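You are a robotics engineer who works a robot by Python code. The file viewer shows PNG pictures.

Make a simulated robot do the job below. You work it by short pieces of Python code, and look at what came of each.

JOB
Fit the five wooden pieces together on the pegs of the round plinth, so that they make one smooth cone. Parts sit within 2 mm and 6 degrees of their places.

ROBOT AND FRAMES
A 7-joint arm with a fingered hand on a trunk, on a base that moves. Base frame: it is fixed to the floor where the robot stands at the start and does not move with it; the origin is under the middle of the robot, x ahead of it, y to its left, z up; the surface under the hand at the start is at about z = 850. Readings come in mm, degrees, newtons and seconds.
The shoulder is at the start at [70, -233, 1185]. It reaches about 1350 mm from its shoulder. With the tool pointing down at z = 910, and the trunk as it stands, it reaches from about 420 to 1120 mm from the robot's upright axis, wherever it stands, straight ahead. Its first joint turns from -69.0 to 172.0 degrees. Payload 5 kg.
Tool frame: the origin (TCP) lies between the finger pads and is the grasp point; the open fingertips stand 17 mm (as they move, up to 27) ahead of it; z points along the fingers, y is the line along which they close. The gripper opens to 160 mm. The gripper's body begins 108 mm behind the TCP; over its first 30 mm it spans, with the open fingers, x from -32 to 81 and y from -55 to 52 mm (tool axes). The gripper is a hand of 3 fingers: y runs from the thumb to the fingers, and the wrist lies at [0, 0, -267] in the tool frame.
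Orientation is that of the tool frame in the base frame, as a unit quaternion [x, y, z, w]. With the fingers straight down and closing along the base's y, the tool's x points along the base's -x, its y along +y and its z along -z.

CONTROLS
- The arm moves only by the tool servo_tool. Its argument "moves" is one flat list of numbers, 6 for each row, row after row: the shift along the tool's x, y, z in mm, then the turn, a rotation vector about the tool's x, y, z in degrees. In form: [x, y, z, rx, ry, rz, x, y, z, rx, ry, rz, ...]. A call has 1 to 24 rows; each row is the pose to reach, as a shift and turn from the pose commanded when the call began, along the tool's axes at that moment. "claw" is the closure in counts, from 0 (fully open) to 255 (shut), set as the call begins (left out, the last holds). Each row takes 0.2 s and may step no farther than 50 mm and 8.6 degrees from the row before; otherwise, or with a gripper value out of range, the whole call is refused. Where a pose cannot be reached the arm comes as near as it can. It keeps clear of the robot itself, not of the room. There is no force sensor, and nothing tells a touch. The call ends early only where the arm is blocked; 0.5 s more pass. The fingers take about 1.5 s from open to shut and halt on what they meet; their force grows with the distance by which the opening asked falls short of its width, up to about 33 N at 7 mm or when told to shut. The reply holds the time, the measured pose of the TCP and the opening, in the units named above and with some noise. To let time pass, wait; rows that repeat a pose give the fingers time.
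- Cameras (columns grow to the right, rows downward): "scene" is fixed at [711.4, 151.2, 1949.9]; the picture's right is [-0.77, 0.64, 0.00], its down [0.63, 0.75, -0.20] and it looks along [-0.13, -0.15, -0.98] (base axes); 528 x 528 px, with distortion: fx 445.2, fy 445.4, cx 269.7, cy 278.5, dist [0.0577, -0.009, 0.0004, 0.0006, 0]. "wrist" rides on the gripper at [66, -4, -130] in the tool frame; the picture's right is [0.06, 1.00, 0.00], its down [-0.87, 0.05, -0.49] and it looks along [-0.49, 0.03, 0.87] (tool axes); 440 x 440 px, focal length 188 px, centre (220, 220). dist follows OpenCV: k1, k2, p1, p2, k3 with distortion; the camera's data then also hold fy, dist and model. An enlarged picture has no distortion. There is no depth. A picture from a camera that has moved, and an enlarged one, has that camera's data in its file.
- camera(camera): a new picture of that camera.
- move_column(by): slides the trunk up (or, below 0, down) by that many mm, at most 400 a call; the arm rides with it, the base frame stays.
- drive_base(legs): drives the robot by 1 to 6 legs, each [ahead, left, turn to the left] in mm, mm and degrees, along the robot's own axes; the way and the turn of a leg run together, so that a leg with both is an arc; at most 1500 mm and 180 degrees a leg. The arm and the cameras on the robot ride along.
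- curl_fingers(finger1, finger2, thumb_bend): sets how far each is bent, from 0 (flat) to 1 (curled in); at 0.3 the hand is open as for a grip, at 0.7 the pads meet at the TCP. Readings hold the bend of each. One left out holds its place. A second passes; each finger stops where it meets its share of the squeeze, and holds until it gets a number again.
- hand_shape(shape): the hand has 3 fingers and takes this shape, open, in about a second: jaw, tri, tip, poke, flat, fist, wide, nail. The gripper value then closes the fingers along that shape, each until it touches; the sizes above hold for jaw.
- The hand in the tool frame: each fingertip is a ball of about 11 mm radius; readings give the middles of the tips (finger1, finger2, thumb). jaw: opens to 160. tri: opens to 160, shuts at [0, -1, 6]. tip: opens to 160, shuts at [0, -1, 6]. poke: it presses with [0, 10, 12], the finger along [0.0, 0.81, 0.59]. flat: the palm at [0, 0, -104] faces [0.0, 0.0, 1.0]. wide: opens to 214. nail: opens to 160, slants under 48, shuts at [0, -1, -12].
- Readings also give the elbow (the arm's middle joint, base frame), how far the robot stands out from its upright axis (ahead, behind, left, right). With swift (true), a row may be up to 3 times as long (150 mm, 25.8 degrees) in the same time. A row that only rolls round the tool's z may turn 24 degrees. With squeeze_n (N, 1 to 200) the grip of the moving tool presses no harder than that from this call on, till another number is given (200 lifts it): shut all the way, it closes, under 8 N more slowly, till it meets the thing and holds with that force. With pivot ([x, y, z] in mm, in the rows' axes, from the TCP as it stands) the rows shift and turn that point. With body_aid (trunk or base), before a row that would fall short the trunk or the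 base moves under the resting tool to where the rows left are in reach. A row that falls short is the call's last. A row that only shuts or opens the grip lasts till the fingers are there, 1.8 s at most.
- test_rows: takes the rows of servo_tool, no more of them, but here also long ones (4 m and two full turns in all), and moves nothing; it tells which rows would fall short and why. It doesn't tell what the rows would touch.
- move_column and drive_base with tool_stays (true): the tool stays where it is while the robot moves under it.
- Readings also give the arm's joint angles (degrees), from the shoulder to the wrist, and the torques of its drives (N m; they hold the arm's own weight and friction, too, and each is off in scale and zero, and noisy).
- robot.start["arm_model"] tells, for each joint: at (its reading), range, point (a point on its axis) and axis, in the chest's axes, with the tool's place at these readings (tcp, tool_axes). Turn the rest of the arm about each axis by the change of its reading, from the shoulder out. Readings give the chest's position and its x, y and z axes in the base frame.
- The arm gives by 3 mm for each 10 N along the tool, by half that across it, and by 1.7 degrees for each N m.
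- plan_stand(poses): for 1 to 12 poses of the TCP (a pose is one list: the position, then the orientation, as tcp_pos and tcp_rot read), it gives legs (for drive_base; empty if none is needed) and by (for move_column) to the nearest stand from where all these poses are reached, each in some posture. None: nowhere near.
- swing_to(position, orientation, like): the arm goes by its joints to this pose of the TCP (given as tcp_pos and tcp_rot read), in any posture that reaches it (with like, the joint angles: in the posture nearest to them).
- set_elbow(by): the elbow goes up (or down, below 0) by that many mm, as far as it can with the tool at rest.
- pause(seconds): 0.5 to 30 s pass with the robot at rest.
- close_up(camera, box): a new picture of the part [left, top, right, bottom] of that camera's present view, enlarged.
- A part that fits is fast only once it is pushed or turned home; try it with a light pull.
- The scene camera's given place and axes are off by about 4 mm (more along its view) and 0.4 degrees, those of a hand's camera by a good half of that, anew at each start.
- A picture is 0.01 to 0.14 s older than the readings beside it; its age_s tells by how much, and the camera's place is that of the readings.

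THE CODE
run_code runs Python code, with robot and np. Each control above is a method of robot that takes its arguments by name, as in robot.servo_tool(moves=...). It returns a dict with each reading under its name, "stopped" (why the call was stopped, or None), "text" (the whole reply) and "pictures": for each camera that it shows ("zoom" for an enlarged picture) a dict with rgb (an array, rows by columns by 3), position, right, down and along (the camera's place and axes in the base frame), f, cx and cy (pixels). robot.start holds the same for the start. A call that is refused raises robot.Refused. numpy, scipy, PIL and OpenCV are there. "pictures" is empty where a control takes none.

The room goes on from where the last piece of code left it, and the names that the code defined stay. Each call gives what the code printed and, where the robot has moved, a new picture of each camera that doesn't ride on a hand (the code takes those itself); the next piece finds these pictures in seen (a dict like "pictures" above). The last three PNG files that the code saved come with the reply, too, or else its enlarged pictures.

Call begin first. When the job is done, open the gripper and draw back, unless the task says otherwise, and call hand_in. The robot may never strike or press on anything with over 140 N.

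Request:
begin()

```text
The code runs in /workdir/runs/start0.
t: 0.0
tcp_pos: [655.6, -229.2, 1166.7]
tcp_rot: [0.0, 1.0, 0.0, -0.001]
grip_width: 160.0
shape: jaw
bend: [0.3, 0.3, 0.3]
fingertips: [[14.7, 90.2, 6.2], [-13.8, 90.2, 6.9], [-0.8, -92.2, 4.7]]
joint angles: [140.5, 39.2, -116.7, 112.4, -83.7, 37.4, 66.0]
joint torques: [40.84, -7.27, 10.4, -7.75, -0.21, -0.29, 0.0]
elbow: [372.0, -561.2, 1527.7]
trunk travel left (down, up): [-575.0, 365.0]
robot x, y, heading: [-0.3, -2.3, 0.0]
stands out: [719.0, 280.0, 280.0, 662.0]
chest position: [3.7, -5.2, 1184.8]
chest axes: [[1.0, 0.0, -0.0037], [0.0, 1.0, 0.0039], [0.0037, -0.0039, 1.0]]
at 0 s; pictures: scene
```

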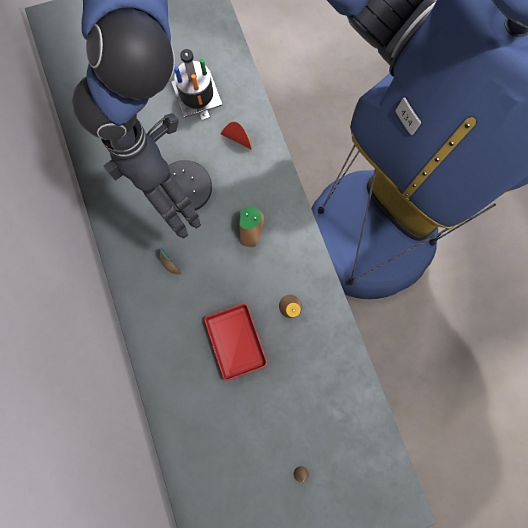

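```python
import numpy as np, cv2
from PIL import Image
print(robot.start.keys())
print(robot.start['arm_model'])
p=robot.start['pictures']['scene']
print({k:v for k,v in p.items() if k!='rgb'})
Z={}
for n,b in dict(plinth=[144,141,232,229],red=[192,92,280,180],green=[206,182,294,270],small=[124,216,212,304],yellow=[246,262,334,350],tip=[256,430,344,518]).items():
    r=robot.close_up(camera='scene',box=b)
    Z[n]=r['pictures']['zoom']
    print(n,Z[n]['rgb'].shape,{k:v for k,v in Z[n].items() if k!='rgb'})
ims=[Z[n]['rgb'] for n in Z]
Image.fromarray(np.vstack([np.hstack(ims[:3]),np.hstack(ims[3:])])).save('a.png')
r=robot.camera(camera='wrist')
print(r['text'])
Image.fromarray(r['pictures']['wrist']['rgb']).resize((880,880),Image.LANCZOS).save('w.png')
```

```text
dict_keys(['stopped', 'text', 't', 'tcp_pos', 'tcp_rot', 'grip_width', 'shape', 'bend', 'fingertips', 'joint angles', 'joint torques', 'elbow', 'trunk travel left (down, up)', 'robot x, y, heading', 'stands out', 'chest position', 'chest axes', 'pictures', 'arm_model'])
{'at': [140.55, 39.24, -116.71, 112.41, -83.69, 37.39, 66.03], 'range': [[-66.0, 170.0], [-23.0, 147.0], [-147.0, 147.0], [2.0, 144.0], [-84.0, 84.0], [-115.0, 115.0], [-172.0, 172.0]], 'point': [[65.6, -140.6, 1.3], [65.6, -228.5, 1.7], [148.1, -334.7, 103.2], [367.3, -556.4, 345.6], [592.0, -195.0, 330.4], [644.7, -218.7, 256.1], [645.1, -219.1, 201.1]], 'axis': [[0.0, -1.0, 0.0039], [0.7745, -0.0025, -0.6325], [0.4899, -0.6303, 0.6023], [-0.512, 0.3512, 0.7839], [0.7219, -0.3186, 0.6142], [0.4065, 0.9136, -0.0038], [0.0066, -0.0071, -1.0]], 'slides': [False, False, False, False, False, False, False], 'tcp': [646.5, -220.6, -10.6], 'tool_axes': [[-1.0, 0.0002, -0.0066], [0.0003, 1.0, -0.0071], [0.0066, -0.0071, -1.0]]}
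{'position': array([ 711.4,  151.2, 1949.9]), 'right': array([-0.7669,  0.6418,  0.    ]), 'down': array([ 0.6293,  0.752 , -0.1964]), 'along': array([-0.1261, -0.1506, -0.9805]), 'f': 445.2, 'cx': 269.7, 'cy': 278.5, 'fy': 445.4, 'dist': array([ 0.0577, -0.009 ,  0.0004,  0.0006,  0.    ]), 'model': 'radial', 'age_s': 0.03}
plinth (528, 528, 3) {'position': array([ 711.4,  151.2, 1949.9]), 'right': array([-0.7669,  0.6418,  0.    ]), 'down': array([ 0.6293,  0.752 , -0.1964]), 'along': array([-0.1261, -0.1506, -0.9805]), 'f': 2681.7, 'cx': 753.8, 'cy': 824.0, 'age_s': 0.03}
red (528, 528, 3) {'position': array([ 711.4,  151.2, 1949.9]), 'right': array([-0.7669,  0.6418,  0.    ]), 'down': array([ 0.6293,  0.752 , -0.1964]), 'along': array([-0.1261, -0.1506, -0.9805]), 'f': 2681.7, 'cx': 466.2, 'cy': 1115.5, 'age_s': 0.03}
green (528, 528, 3) {'position': array([ 711.4,  151.2, 1949.9]), 'right': array([-0.7669,  0.6418,  0.    ]), 'down': array([ 0.6293,  0.752 , -0.1964]), 'along': array([-0.1261, -0.1506, -0.9805]), 'f': 2671.5, 'cx': 381.9, 'cy': 578.0, 'age_s': 0.03}
small (528, 528, 3) {'position': array([ 711.4,  151.2, 1949.9]), 'right': array([-0.7669,  0.6418,  0.    ]), 'down': array([ 0.6293,  0.752 , -0.1964]), 'along': array([-0.1261, -0.1506, -0.9805]), 'f': 2679.1, 'cx': 873.2, 'cy': 375.0, 'age_s': 0.03}
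yellow (528, 528, 3) {'position': array([ 711.4,  151.2, 1949.9]), 'right': array([-0.7669,  0.6418,  0.    ]), 'down': array([ 0.6293,  0.752 , -0.1964]), 'along': array([-0.1261, -0.1506, -0.9805]), 'f': 2676.5, 'cx': 142.1, 'cy': 99.2, 'age_s': 0.03}
tip (528, 528, 3) {'position': array([ 711.4,  151.2, 1949.9]), 'right': array([-0.7669,  0.6418,  0.    ]), 'down': array([ 0.6293,  0.752 , -0.1964]), 'along': array([-0.1261, -0.1506, -0.9805]), 'f': 2692.0, 'cx': 82.6, 'cy': -902.1, 'age_s': 0.03}
taken
at 0 s; pictures: a.png, w.png
```

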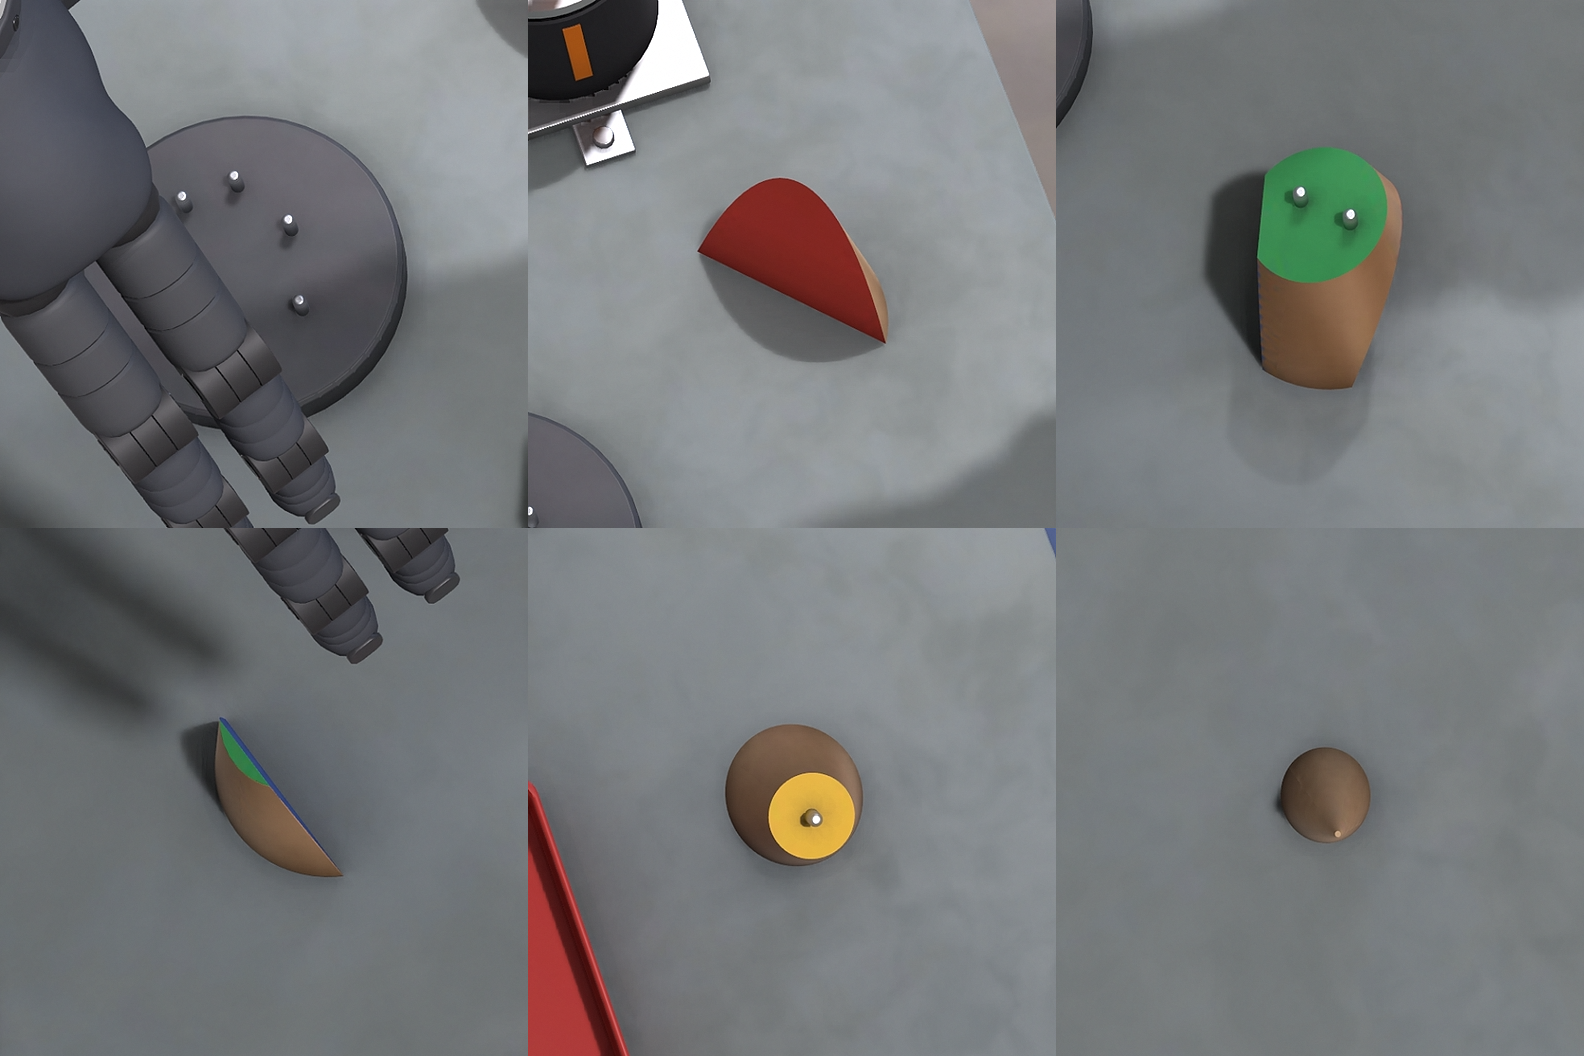

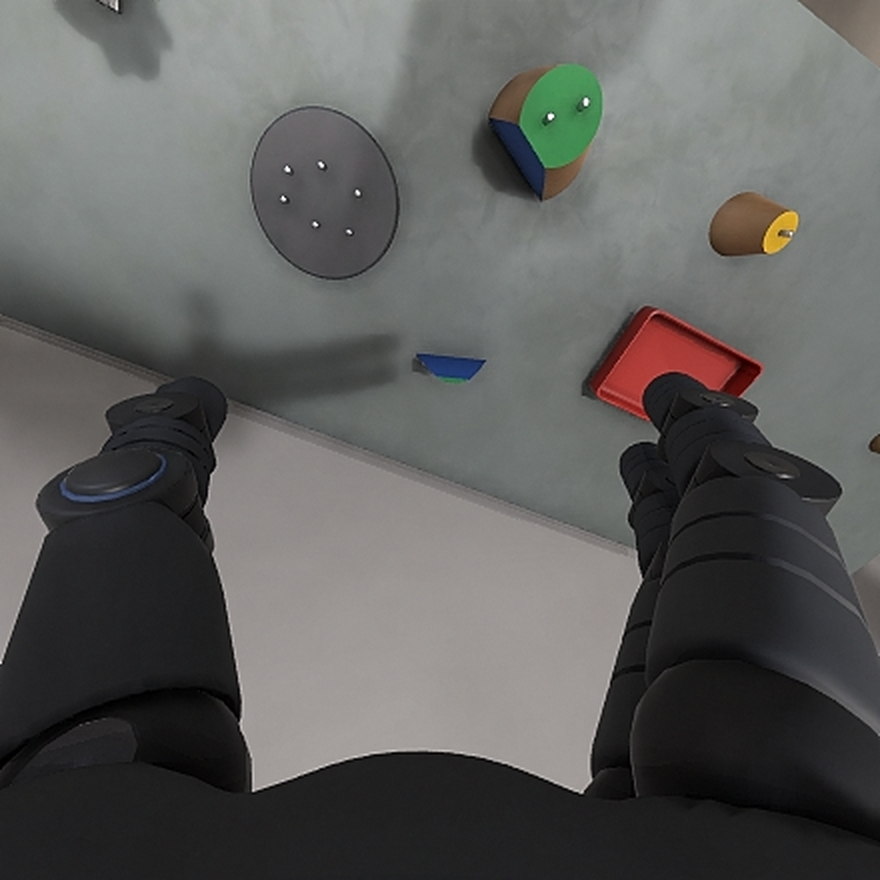

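```python
from scipy.spatial.transform import Rotation as Rot
from scipy.optimize import least_squares
import pickle, time
np.set_printoptions(precision=2,suppress=True,linewidth=160)
PICS={}
def proj(p,X):
    X=np.atleast_2d(X)-p['position']
    z=X@p['along']
    return np.c_[p['cx']+p['f']*(X@p['right'])/z,p['cy']+p['f']*(X@p['down'])/z]
def ray(p,u,v):
    d=p['along']+p['right']*(u-p['cx'])/p['f']+p['down']*(v-p['cy'])/p['f']
    return d/np.linalg.norm(d)
def onz(p,u,v,z):
    d=ray(p,u,v);return p['position']+d*(z-p['position'][2])/d[2]
def save(ims,name,cols=3,scale=1):
    ims=[i['rgb'] if isinstance(i,dict) else i for i in ims]
    h=max(i.shape[0] for i in ims);w=max(i.shape[1] for i in ims)
    cols=min(cols,len(ims));rows=(len(ims)+cols-1)//cols
    o=np.zeros((rows*h,cols*w,3),np.uint8)
    for k,i in enumerate(ims):
        o[(k//cols)*h:(k//cols)*h+i.shape[0],(k%cols)*w:(k%cols)*w+i.shape[1]]=i
    im=Image.fromarray(o)
    if scale!=1: im=im.resize((int(o.shape[1]*scale),int(o.shape[0]*scale)),Image.LANCZOS)
    im.save(name)
def zoom(cam,u,v,s):
    N=440 if cam=='wrist' else 528
    l=int(round(min(max(u-s/2,0),N-s)));t=int(round(min(max(v-s/2,0),N-s)))
    r=robot.close_up(camera=cam,box=[l,t,l+int(s),t+int(s)])
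    return r['pictures']['zoom']
r=robot.camera(camera='wrist');print(r.keys());w=r['pictures']['wrist'];print({k:v for k,v in w.items() if k!='rgb'})
a=[zoom('wrist',162,96,100),zoom('wrist',272,66,90),zoom('wrist',225,183,74),zoom('wrist',378,112,74)]
print({k:v for k,v in a[0].items() if k!='rgb'})
save(a,'a.png',2,1.5)
for n,(u,v) in dict(plinth=(245,270),red=(264,290),green=(270,270),small=(270,280),yellow=(265,268),tip=(270,268)).items():
    print(n,onz(Z[n],u,v,850))
```

```text
dict_keys(['stopped', 'text', 'taken', 'pictures'])
{'position': array([ 588. , -233.8, 1296.3]), 'right': array([-0.06,  1.  ,  0.  ]), 'down': array([0.87, 0.05, 0.49]), 'along': array([ 0.49,  0.03, -0.87]), 'f': 188.0, 'cx': 220.0, 'cy': 220.0, 'age_s': 0.041}
{'position': array([ 588. , -233.8, 1296.3]), 'right': array([-0.06,  1.  ,  0.  ]), 'down': array([0.87, 0.05, 0.49]), 'along': array([ 0.49,  0.03, -0.87]), 'f': 827.0, 'cx': 475.2, 'cy': 765.6, 'age_s': 0.041}
plinth [ 581.98 -349.32  850.  ]
red [ 398.19 -363.43  850.  ]
green [ 520.18 -152.16  850.  ]
small [ 738.8  -212.33  850.  ]
yellow [576.66  69.55 850.  ]
tip [808.45 379.2  850.  ]
at 0 s; pictures: a.png
```

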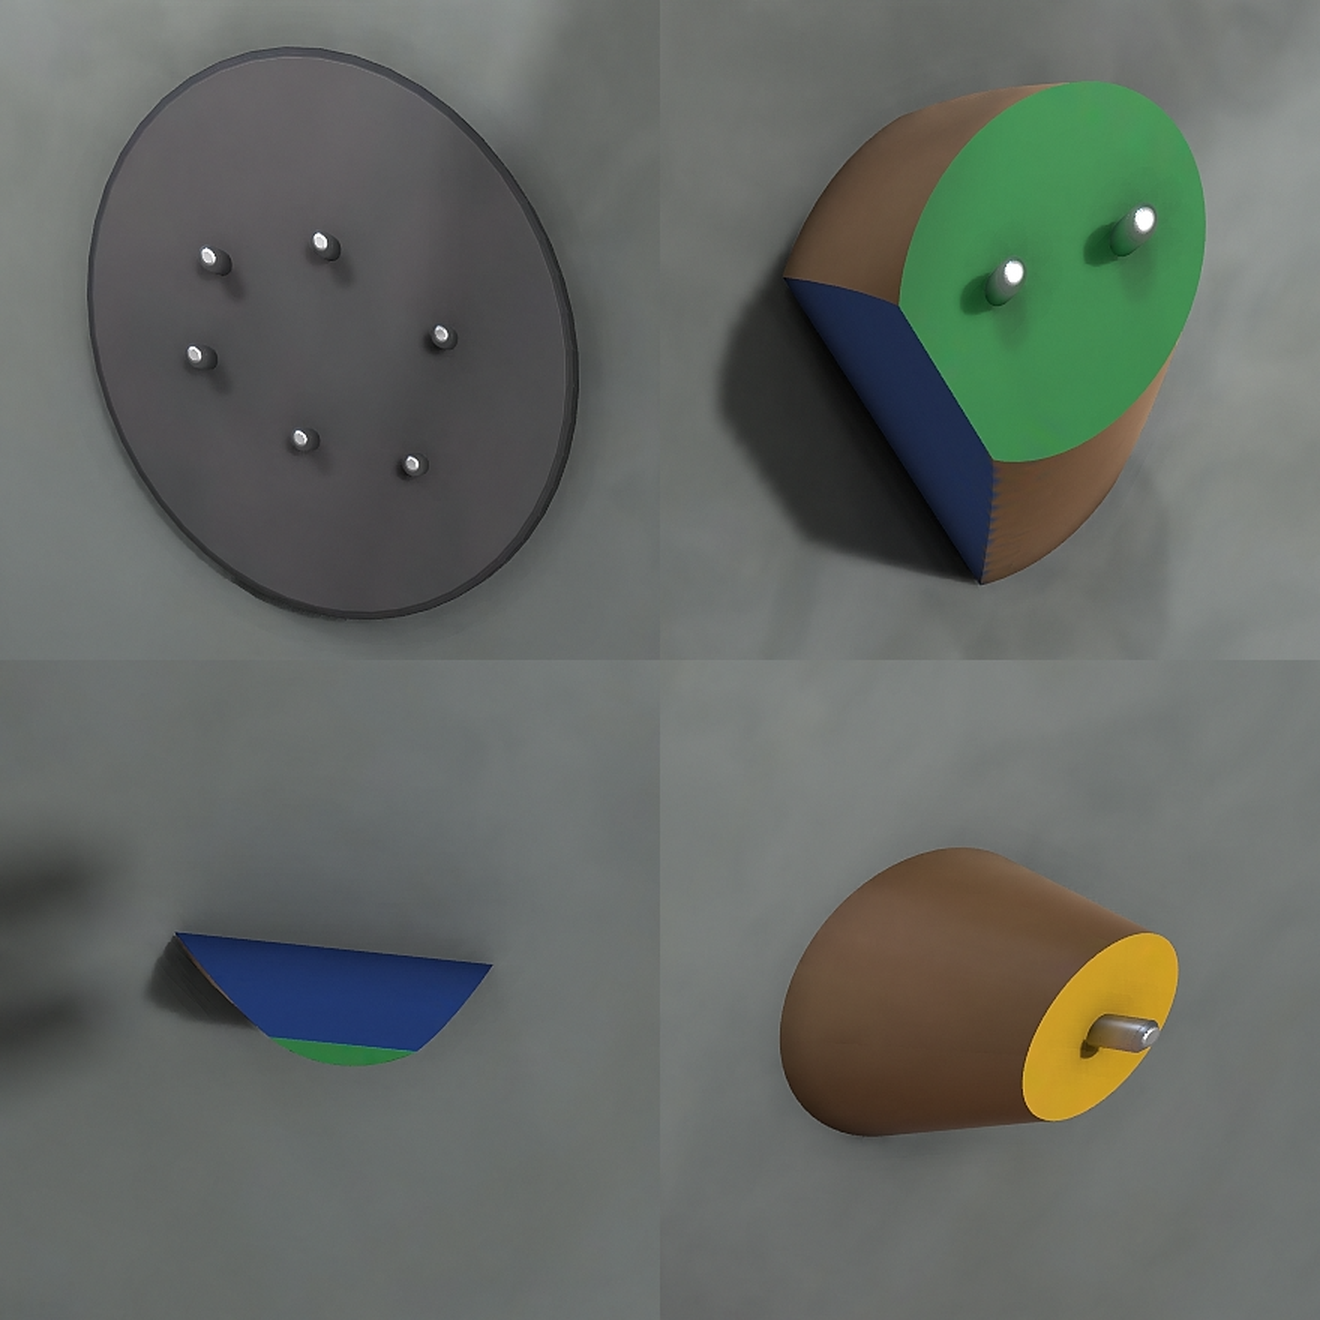

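```python
S={'p':np.array(robot.start['tcp_pos'],float),'R':Rot.from_quat(robot.start['tcp_rot']),'r':robot.start}
R0=Rot.from_quat([0,1,0,0])
def Rz(a): return Rot.from_euler('z',a,degrees=True)
def Rx(a): return Rot.from_euler('x',a,degrees=True)
def Ry(a): return Rot.from_euler('y',a,degrees=True)
def meas(r): return np.array(r['tcp_pos'],float),Rot.from_quat(r['tcp_rot'])
def rows_to(p,R,step=30,astep=6,p0=None,R0_=None):
    p0=S['p'] if p0 is None else p0; Rs=S['R'] if R0_ is None else R0_
    d=np.array(p,float)-p0; rv=(Rs.inv()*R).as_rotvec()
    n=max(1,int(np.ceil(max(np.linalg.norm(d)/step,np.degrees(np.linalg.norm(rv))/astep)-1e-9)))
    return [(p0+d*(i+1)/n,Rs*Rot.from_rotvec(rv*(i+1)/n)) for i in range(n)]
def flat(poses):
    m=[]
    for p,R in poses:
        m+=list(S['R'].inv().apply(p-S['p']))+list(np.degrees((S['R'].inv()*R).as_rotvec()))
    return [float(x) for x in m]
def follow(poses,**kw):
    for i in range(0,len(poses),24):
        ch=poses[i:i+24]
        r=robot.servo_tool(moves=flat(ch),**kw); S['r']=r
        if r['stopped']:
            print('STOPPED',r['stopped'],r['text']); S['p'],S['R']=meas(r); raise RuntimeError('stopped')
        S['p'],S['R']=ch[-1]
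        pm,Rm=meas(r)
        if np.linalg.norm(pm-S['p'])>12:
            print('FAR',pm,S['p'],r['text']); S['p'],S['R']=meas(r); raise RuntimeError('far')
    return r
def goto(p,R=None,step=30,astep=6,**kw):
    R=S['R'] if R is None else R
    return follow(rows_to(p,R,step,astep),**kw)
def test(p,R=None):
    R=S['R'] if R is None else R
    return robot.test_rows(moves=flat([(np.array(p,float),R)]))
def st(r=None):
    r=r or S['r'];pm,Rm=meas(r)
    print('pos',pm,'err',pm-S['p'],'rerr',np.degrees((Rm*S['R'].inv()).as_rotvec()),'w',r['grip_width'],'q',r['joint angles'])
print(test([600,-300,1100],R0)['text'])
for a in (-90,-45,45,90,135,-135):
    print(a,test([600,-330,1100],Rz(a)*R0)['text'])
r=goto([600,-330,1120],R0);print(r['text']);st()
print(r['pictures'].keys())
w=robot.camera(camera='wrist')['pictures']['wrist'];save([w],'w.png',scale=2)
print(repr(w['position'].tolist()),w['right'].tolist(),w['along'].tolist(),r['tcp_rot'])
```

```text
every row is in reach
fingertips at the last pose, as now bent (base frame): [[583.0, -209.0, 1094.0], [613.0, -209.0, 1094.0], [598.0, -391.0, 1096.0]]
-90 every row is in reach
fingertips at the last pose, as now bent (base frame): [[688.0, -315.0, 1094.0], [688.0, -345.0, 1094.0], [506.0, -329.0, 1096.0]]
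-45 every row is in reach
fingertips at the last pose, as now bent (base frame): [[652.0, -255.0, 1094.0], [673.0, -276.0, 1094.0], [533.0, -395.0, 1096.0]]
45 every row is in reach
fingertips at the last pose, as now bent (base frame): [[524.0, -276.0, 1094.0], [545.0, -255.0, 1094.0], [663.0, -395.0, 1096.0]]
90 every row is in reach
fingertips at the last pose, as now bent (base frame): [[508.0, -344.0, 1094.0], [508.0, -314.0, 1094.0], [690.0, -330.0, 1096.0]]
135 every row is in reach
fingertips at the last pose, as now bent (base frame): [[545.0, -404.0, 1094.0], [524.0, -382.0, 1094.0], [664.0, -264.0, 1096.0]]
-135 would fall short: row 1 (row 1: joint 5, 7 at its end (1 is at the shoulder); short by 25.0 mm and 26.0 degrees; another posture of the arm reaches the last pose; with body_aid the robot looks for a place from which the rows are in reach)
fingertips at the last pose, as now bent (base frame): [[673.0, -383.0, 1094.0], [651.0, -404.0, 1094.0], [533.0, -264.0, 1096.0]]
t: 2.1
tcp_pos: [598.7, -328.1, 1123.6]
tcp_rot: [0.0, 1.0, 0.001, -0.001]
grip_width: 160.1
shape: jaw
bend: [0.3, 0.3, 0.3]
fingertips: [[14.7, 89.9, 5.9], [-15.4, 89.9, 5.9], [-0.8, -92.2, 4.7]]
joint angles: [151.8, 47.3, -132.9, 122.0, -76.7, 35.9, 63.4]
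joint torques: [32.88, -15.51, 9.66, -8.05, -0.31, -0.33, -0.03]
elbow: [282.1, -627.4, 1523.8]
joints allow a turn about the tool's z of: [110.0, -230.0]
trunk travel left (down, up): [-575.0, 365.0]
robot x, y, heading: [-0.3, -2.3, 0.0]
stands out: [663.0, 280.0, 280.0, 731.0]
chest position: [3.7, -5.7, 1183.8]
chest axes: [[1.0, -0.0001, -0.003], [0.0001, 1.0, 0.0044], [0.003, -0.0044, 1.0]]
pos [ 598.7 -328.1 1123.6] err [-1.3  1.9  3.6] rerr [0.11 0.11 0.  ] w 160.1 q [151.8, 47.3, -132.9, 122.0, -76.7, 35.9, 63.4]
dict_keys([])
[533.6, -330.8, 1251.6] [-0.0627, 0.9981, 0.0016] [0.4878, 0.032, -0.8724] [0.0, 1.0, 0.001, -0.001]
at 2 s; pictures: scene, w.png
```

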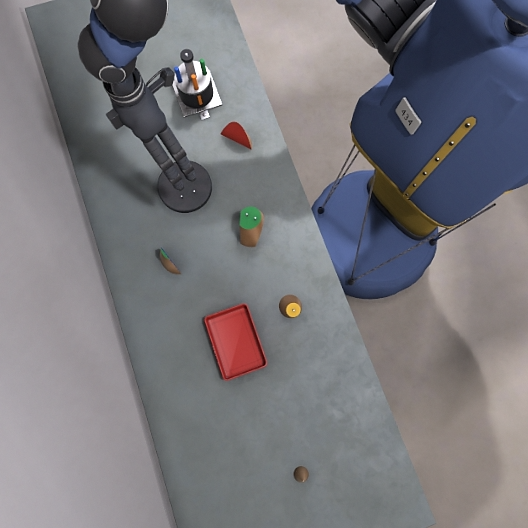

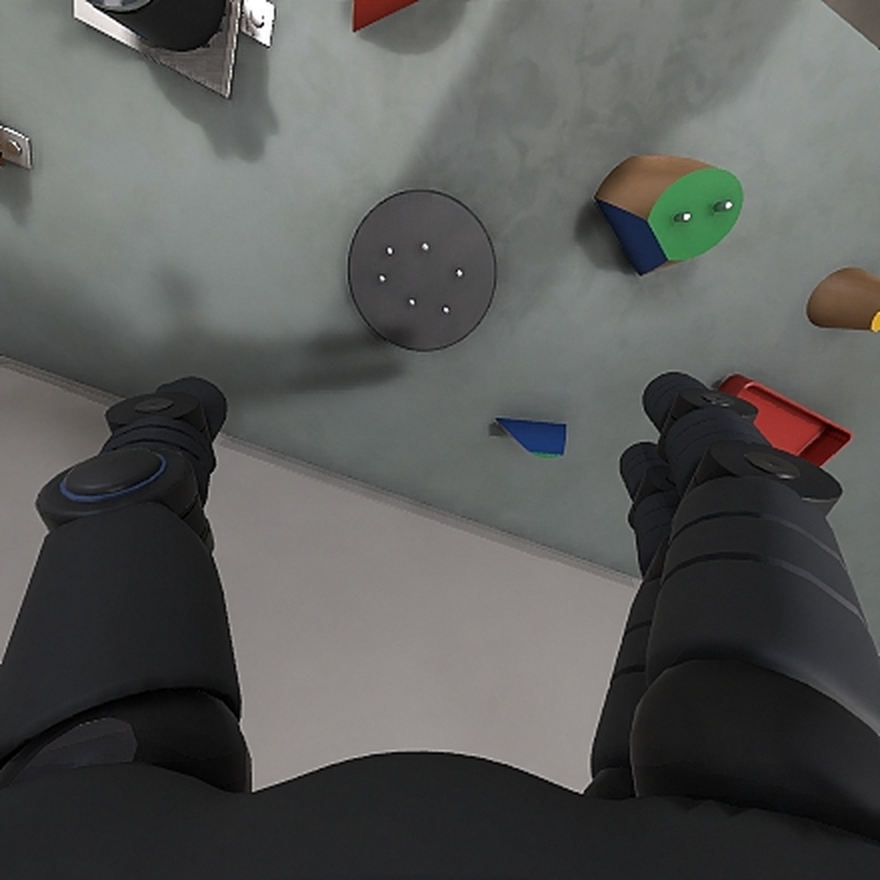

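```python
OBJ={'plinth':(np.array([582,-345,870.]),85),'red':(np.array([405,-360,875.]),60),'green':(np.array([525,-140,895.]),75),'blue':(np.array([738,-205,875.]),55),'yellow':(np.array([578,70,880.]),45),'tip':(np.array([808,378,870.]),35)}
VIEWS=[]
def wcam(): return robot.camera(camera='wrist')['pictures']['wrist']
def zoom_at(X,rad,w=None,cam='wrist'):
    w=w or wcam()
    d=(X-w['position'])@w['along']
    if d<30: return None
    u,v=proj(w,X)[0]
    if not(10<u<430 and 10<v<430): return None
    k=np.linalg.norm(X-w['position'])/d
    s=int(min(440,max(74,2*rad*w['f']/d*k)))
    return zoom(cam,u,v,s)
def look(names):
    r=robot.pause(seconds=0.5);S['r']=r
    w=wcam();out=[]
    for n in names:
        z=zoom_at(*OBJ[n],w)
        if z is not None:
            z['name']=n;z['tcp']=meas(r);z['vid']=S.get('vid',0);z['q']=r['joint angles'];VIEWS.append(z);out.append(z)
    S['vid']=S.get('vid',0)+1
    return w,out
ims=[];ws=[]
for p,a in [([540,-300,1080],0),([560,-250,1080],-45),([560,-260,1080],-90)]:
    goto(p,Rz(a)*R0);st()
    w,o=look(['plinth','red','green','blue']);ims+=o;ws.append(w)
save(ims,'a.png',4);save(ws,'w.png',3)
for z in ims: print(z['name'],z['position'],z['along']*100)
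```

```text
pos [ 537.9 -298.5 1081.4] err [-2.1  1.5  1.4] rerr [-0.11 -0.11  0.  ] w 160.1 q [151.2, 49.4, -130.6, 132.4, -73.4, 33.1, 74.0]
pos [ 558.2 -250.6 1079.9] err [-1.8 -0.6 -0.1] rerr [ 0.32 -0.13 -0.18] w 160.1 q [146.6, 44.9, -126.2, 130.5, -71.2, 32.9, 123.8]
pos [ 558.6 -259.  1080.5] err [-1.4  1.   0.5] rerr [ 0.16 -0.   -0.24] w 160.1 q [146.1, 46.2, -125.4, 130.3, -73.0, 32.9, 167.4]
plinth [ 473.2 -302.6 1209.2] [ 48.94   3.24 -87.14]
red [ 473.2 -302.6 1209.2] [ 48.94   3.24 -87.14]
green [ 473.2 -302.6 1209.2] [ 48.94   3.24 -87.14]
blue [ 473.2 -302.6 1209.2] [ 48.94   3.24 -87.14]
plinth [ 508.7 -207.3 1209.4] [ 36.9  -32.34 -87.14]
red [ 508.7 -207.3 1209.4] [ 36.9  -32.34 -87.14]
green [ 508.7 -207.3 1209.4] [ 36.9  -32.34 -87.14]
blue [ 508.7 -207.3 1209.4] [ 36.9  -32.34 -87.14]
plinth [ 554.6 -194.9 1209.7] [  3.15 -48.76 -87.24]
red [ 554.6 -194.9 1209.7] [  3.15 -48.76 -87.24]
green [ 554.6 -194.9 1209.7] [  3.15 -48.76 -87.24]
blue [ 554.6 -194.9 1209.7] [  3.15 -48.76 -87.24]
at 9 s; pictures: scene, a.png, w.png
```

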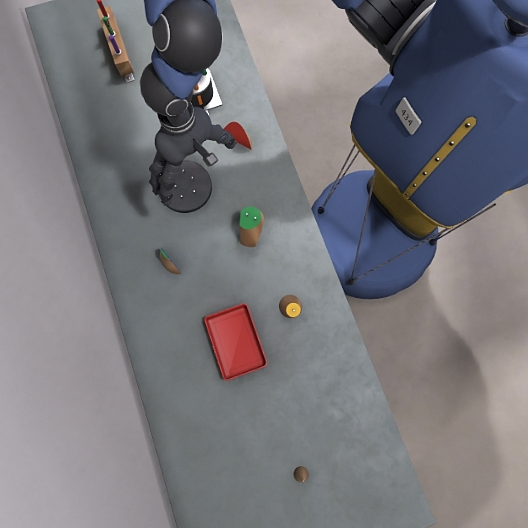

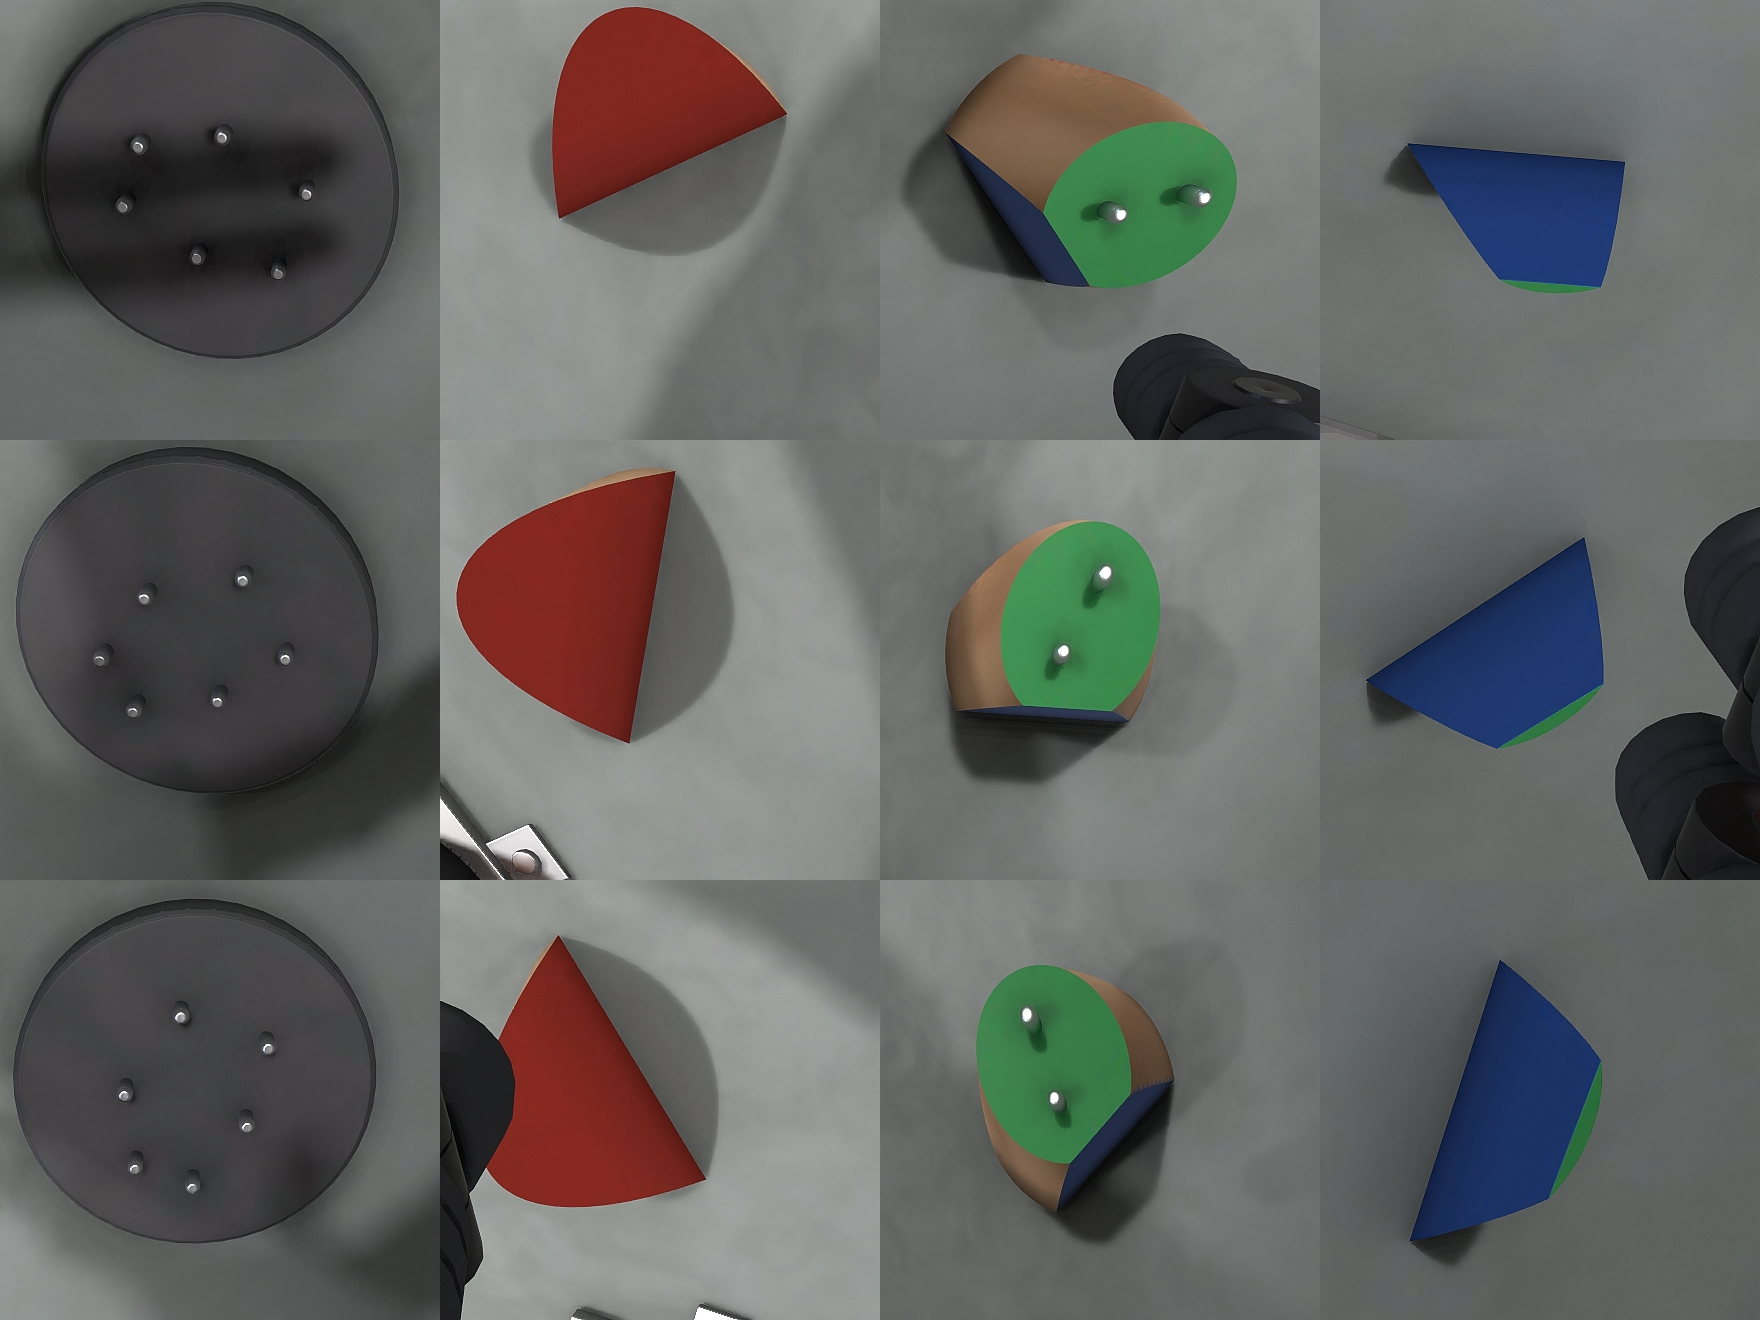

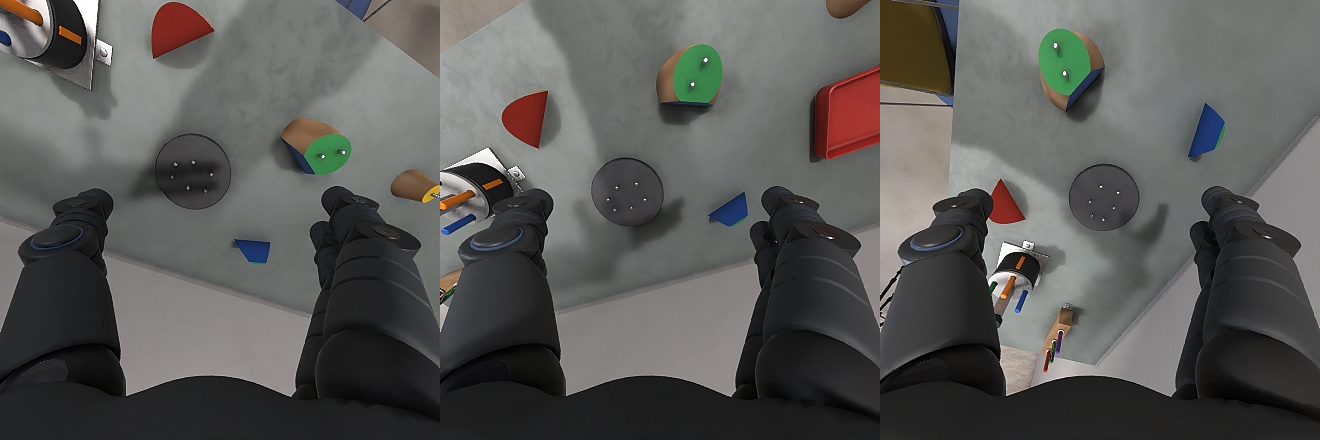

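```python
for i in range(6):
    r=robot.pause(seconds=0.5);w=wcam()
    print(r['tcp_pos'],r['tcp_rot'],w['position'],np.round(w['along']*1000,1),np.round(w['right']*1000,1),r['fingertips'])
ims=[];ws=[]
for p,a in [([620,-330,1050],45),([620,-280,1050],90),([660,-230,1050],140),([660,-150,1060],185)]:
    goto(p,Rz(a)*R0);st()
    w,o=look(['plinth','red','green','blue']);ims+=o;ws.append(w)
save(ims,'a.png',4);save(ws,'w.png',4)
print([z['name'] for z in ims])
```

```text
[558.7, -259.0, 1080.3] [0.708, 0.706, 0.0, -0.001] [ 554.6 -194.9 1209.7] [  31.6 -487.7 -872.4] [998.2  61.6   1.7] [[14.7, 89.9, 5.9], [-15.4, 89.9, 5.9], [-0.8, -92.2, 4.7]]
[558.7, -259.0, 1080.4] [0.708, 0.706, 0.0, -0.001] [ 554.6 -194.9 1209.7] [  31.7 -487.7 -872.4] [998.2  61.6   1.8] [[14.7, 89.9, 5.9], [-15.4, 89.9, 5.9], [-0.8, -92.2, 4.7]]
[558.7, -259.0, 1080.3] [0.708, 0.706, 0.0, -0.001] [ 554.6 -194.9 1209.7] [  31.6 -487.7 -872.4] [998.2  61.6   1.7] [[14.7, 89.9, 5.9], [-15.4, 89.9, 5.9], [-0.8, -92.2, 4.7]]
[558.7, -259.0, 1080.3] [0.708, 0.706, 0.0, -0.001] [ 554.6 -194.9 1209.7] [  31.6 -487.7 -872.4] [998.2  61.6   1.8] [[14.7, 89.9, 5.9], [-15.4, 89.9, 5.9], [-0.8, -92.2, 4.7]]
[558.7, -259.0, 1080.3] [0.708, 0.706, 0.0, -0.001] [ 554.6 -194.9 1209.7] [  31.6 -487.7 -872.4] [998.2  61.6   1.7] [[14.7, 89.9, 5.9], [-15.4, 89.9, 5.9], [-0.8, -92.2, 4.7]]
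[558.7, -259.0, 1080.3] [0.708, 0.706, 0.0, -0.001] [ 554.6 -194.9 1209.7] [  31.6 -487.7 -872.4] [998.2  61.6   1.7] [[14.7, 89.9, 5.9], [-15.4, 89.9, 5.9], [-0.8, -92.2, 4.7]]
pos [ 618.9 -330.  1051.8] err [-1.1  0.   1.8] rerr [ 0.24 -0.27  0.03] w 160.1 q [145.4, 48.1, -134.1, 122.7, -72.6, 28.7, 20.2]
pos [ 618.8 -279.4 1052.2] err [-1.2  0.6  2.2] rerr [-0.08  0.08  0.16] w 160.1 q [144.5, 43.3, -132.8, 123.6, -68.9, 29.9, -18.8]
pos [ 658.1 -229.7 1052.5] err [-1.9  0.3  2.5] rerr [ 0.15  0.07 -0.24] w 160.1 q [140.5, 37.4, -130.0, 118.6, -67.1, 30.7, -66.3]
pos [ 659.1 -147.8 1061.2] err [-0.9  2.2  1.2] rerr [-0.1  -0.23 -0.07] w 160.1 q [137.9, 31.2, -124.4, 117.5, -65.9, 31.9, -104.2]
['plinth', 'red', 'green', 'blue', 'plinth', 'red', 'green', 'blue', 'plinth', 'red', 'green', 'blue', 'plinth', 'red', 'green', 'blue']
at 25 s; pictures: scene, a.png, w.png
```

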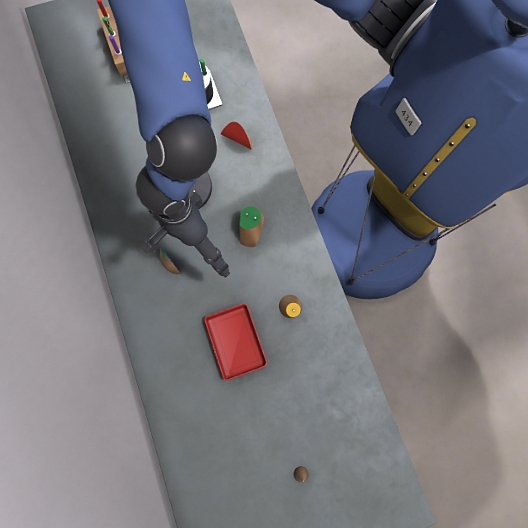

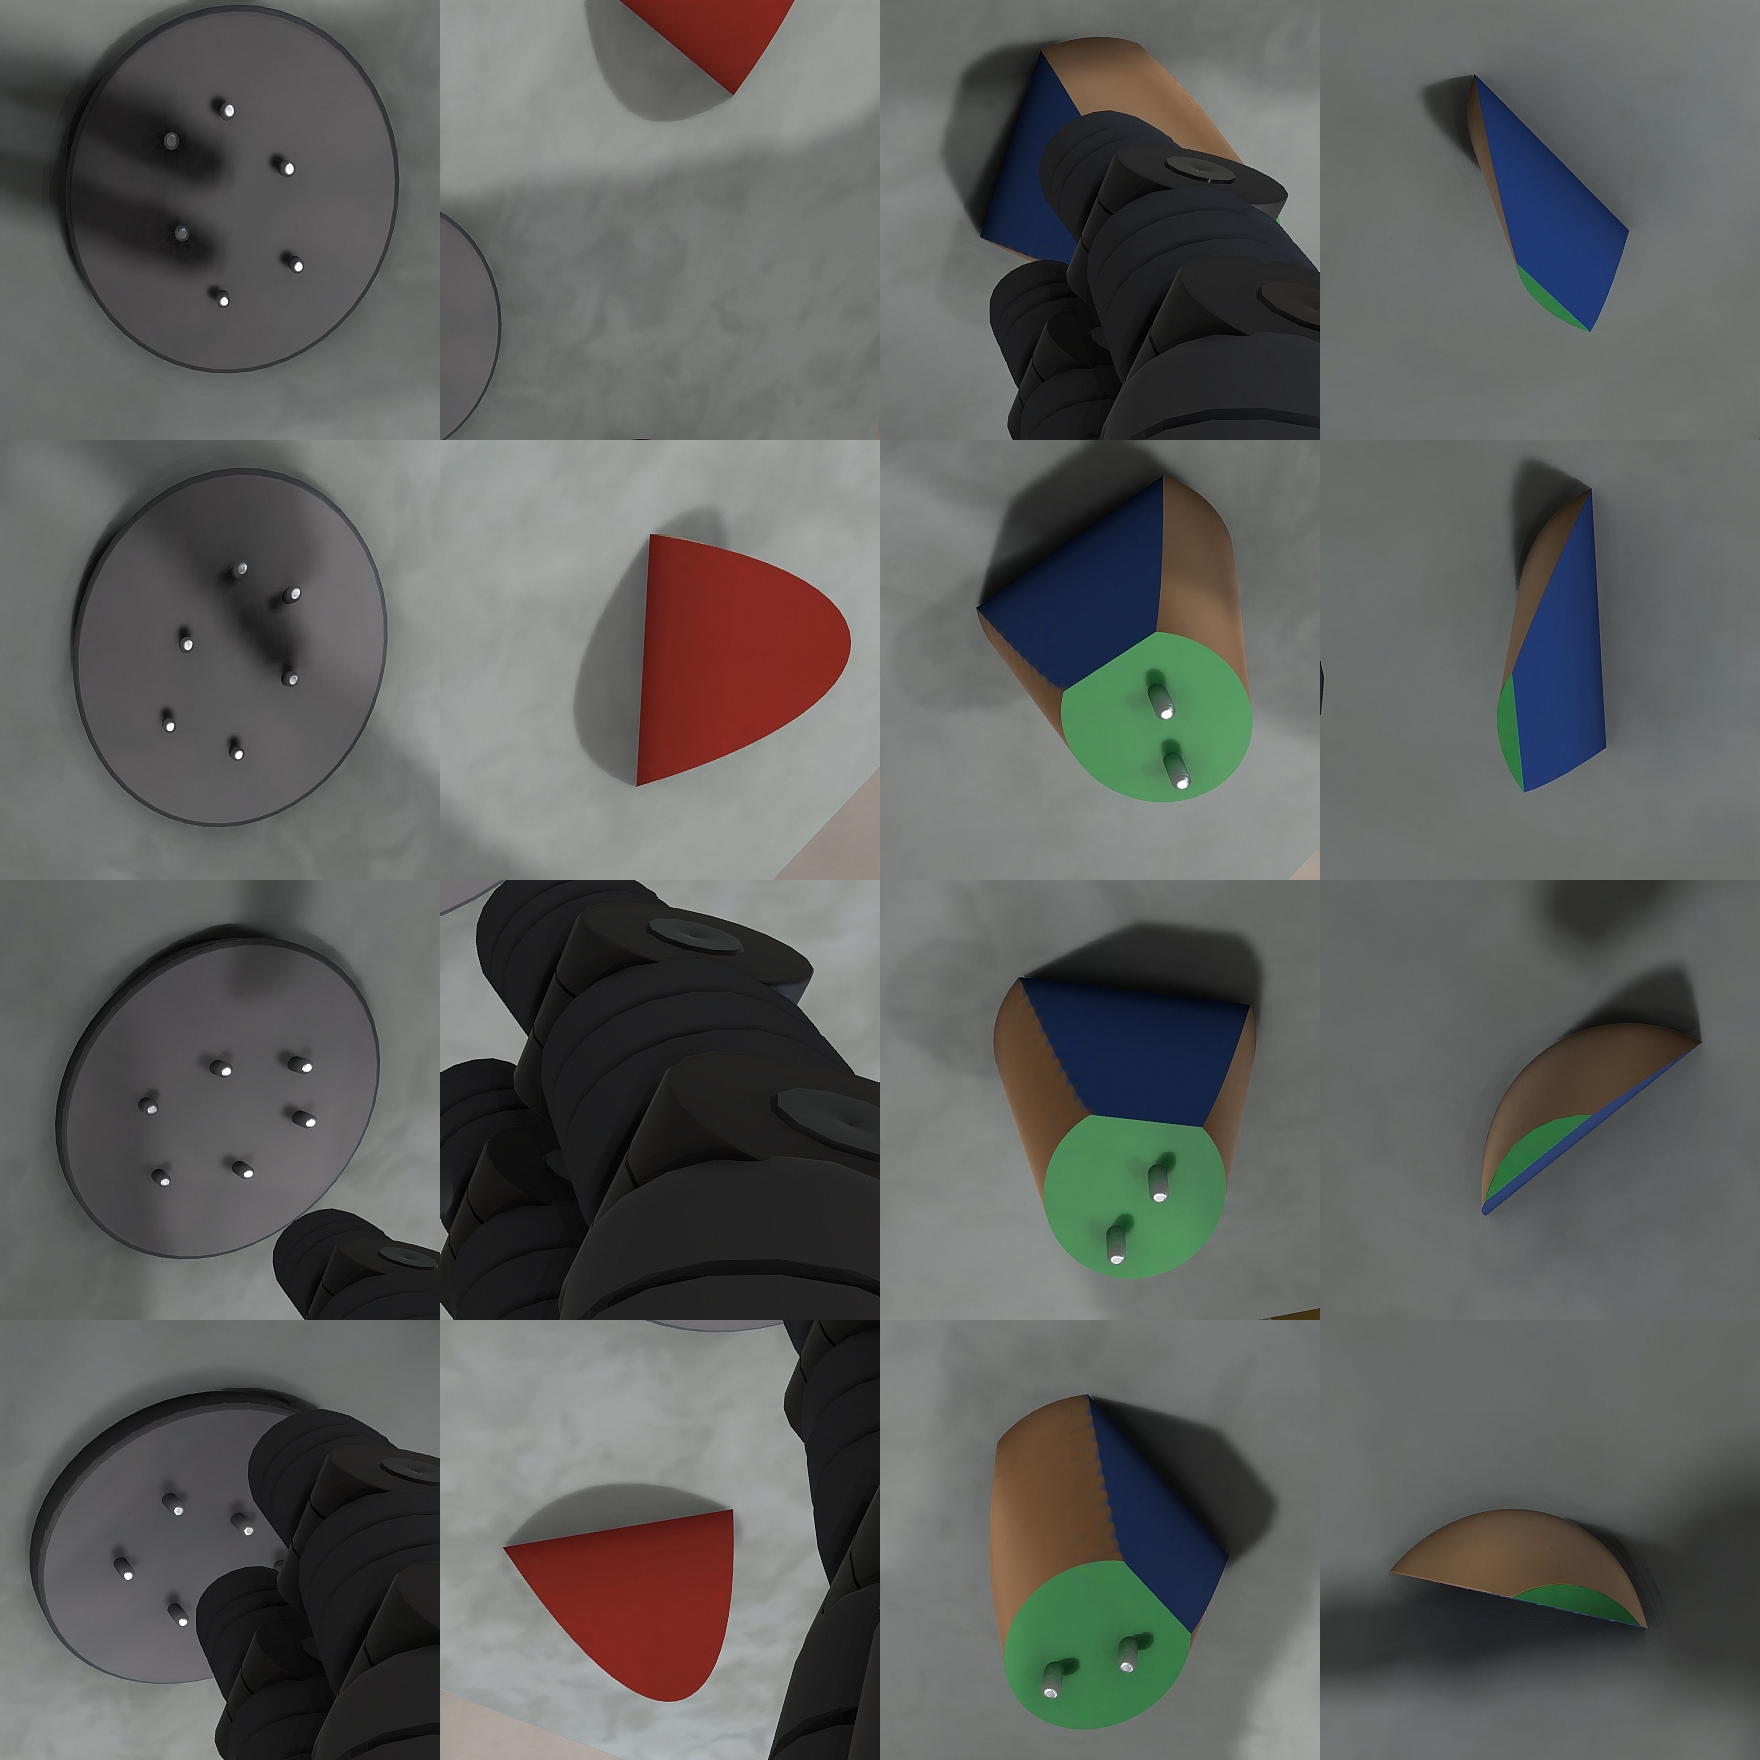

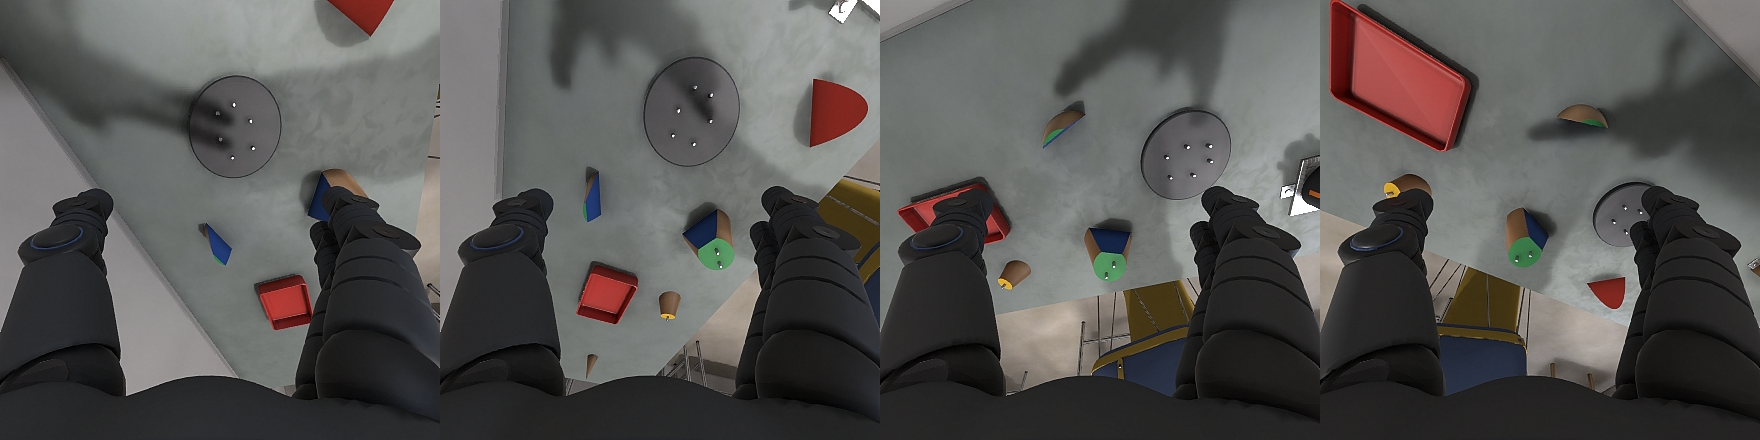

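```python
ims=[];ws=[]
for p,a in [([600,20,1050],185),([560,60,1050],100),([540,40,1050],10),([500,20,1060],-70),([460,-100,1060],-50)]:
    print(test(p,Rz(a)*R0)['text'][:150])
    goto(p,Rz(a)*R0);st()
    w,o=look(['green','yellow','plinth']);ims+=o;ws.append(w)
save(ims,'a.png',4);save(ws,'w.png',3)
print([z['name'] for z in ims])
```

```text
every row is in reach
fingertips at the last pose, as now bent (base frame): [[621.0, -68.0, 1045.0], [592.0, -70.0, 1045.0], [591.0, 112.0, 1046.0]]
pos [ 600.    19.5 1051.9] err [ 0.  -0.5  1.9] rerr [-0.22 -0.24 -0.19] w 160.1 q [134.2, 18.2, -114.3, 119.1, -61.7, 31.8, -85.0]
every row is in reach
fingertips at the last pose, as now bent (base frame): [[473.0, 30.0, 1045.0], [467.0, 60.0, 1045.0], [649.0, 76.0, 1046.0]]
pos [ 557.7   59.4 1051.8] err [-2.3 -0.6  1.8] rerr [ 0.09 -0.07 -0.18] w 160.1 q [128.9, 16.6, -104.6, 121.0, -67.7, 30.0, 5.7]
every row is in reach
fingertips at the last pose, as now bent (base frame): [[508.0, 127.0, 1045.0], [538.0, 132.0, 1045.0], [555.0, -50.0, 1046.0]]
pos [ 539.7   40.9 1052.3] err [-0.3  0.9  2.3] rerr [ 0.23  0.02 -0.02] w 160.1 q [128.2, 19.0, -102.6, 124.5, -69.0, 29.5, 97.2]
would fall short: row 1 (row 1: joint 5, 7 at its end (1 is at the shoulder); short by 4.0 mm and 7.0 degrees; another posture of the arm reaches the 
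pos [ 501.5   22.2 1059.6] err [ 1.5  2.2 -0.4] rerr [-0.16 -0.03  6.24] w 160.1 q [118.4, 21.6, -87.3, 128.8, -83.3, 28.5, 173.2]
every row is in reach
fingertips at the last pose, as now bent (base frame): [[527.0, -26.0, 1054.0], [549.0, -47.0, 1054.0], [412.0, -169.0, 1055.0]]
FAR [ 477.2 -101.  1061.3] [ 460. -100. 1060.] t: 41.1
tcp_pos: [477.2, -101.0, 1061.3]
tcp_rot: [0.372, 0.928, 0.001, 0.0]
grip_width: 160.1
shape: jaw
bend: [0.3, 0.3, 0.3]
fingertips: [[14.7, 89.9, 5.9], [-15.4, 89.9, 5.9], [-0.8, -92.2, 4.7]]
joint angles: [132.3, 35.1, -101.9, 138.8, -71.9, 32.1, 149.0]
joint torques: [37.62, -1.45, 8.52, -7.19, -0.26, -0.24, 0.03]
elbow: [427.6, -524.1, 1500.5]
joints allow a turn about the tool's z of: [20.0, -320.0]
trunk travel left (down, up): [-575.0, 365.0]
robot x, y, heading: [-0.3, -2.3, 0.0]
stands out: [566.0, 280.0, 280.0, 616.0]
chest position: [3.5, -4.3, 1183.4]
chest axes: [[1.0, 0.0, -0.0036], [0.0, 1.0, 0.0031], [0.0036, -0.0031, 1.0]]
Traceback (most recent call last):
  File "code6", line 5, in <module>
    goto(p,Rz(a)*R0);st()
    ~~~~^^^^^^^^^^^^
  File "code3", line 31, in goto
    return follow(rows_to(p,R,step,astep),**kw)
  File "code3", line 27, in follow
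    print('FAR',pm,S['p'],r['text']); S['p'],S['R']=meas(r); raise RuntimeError('far')
                                                             ^^^^^^^^^^^^^^^^^^^^^^^^^
RuntimeError: far
at 41 s; pictures: scene, 109_zoom.png, 110_zoom.png, 111_zoom.png
```

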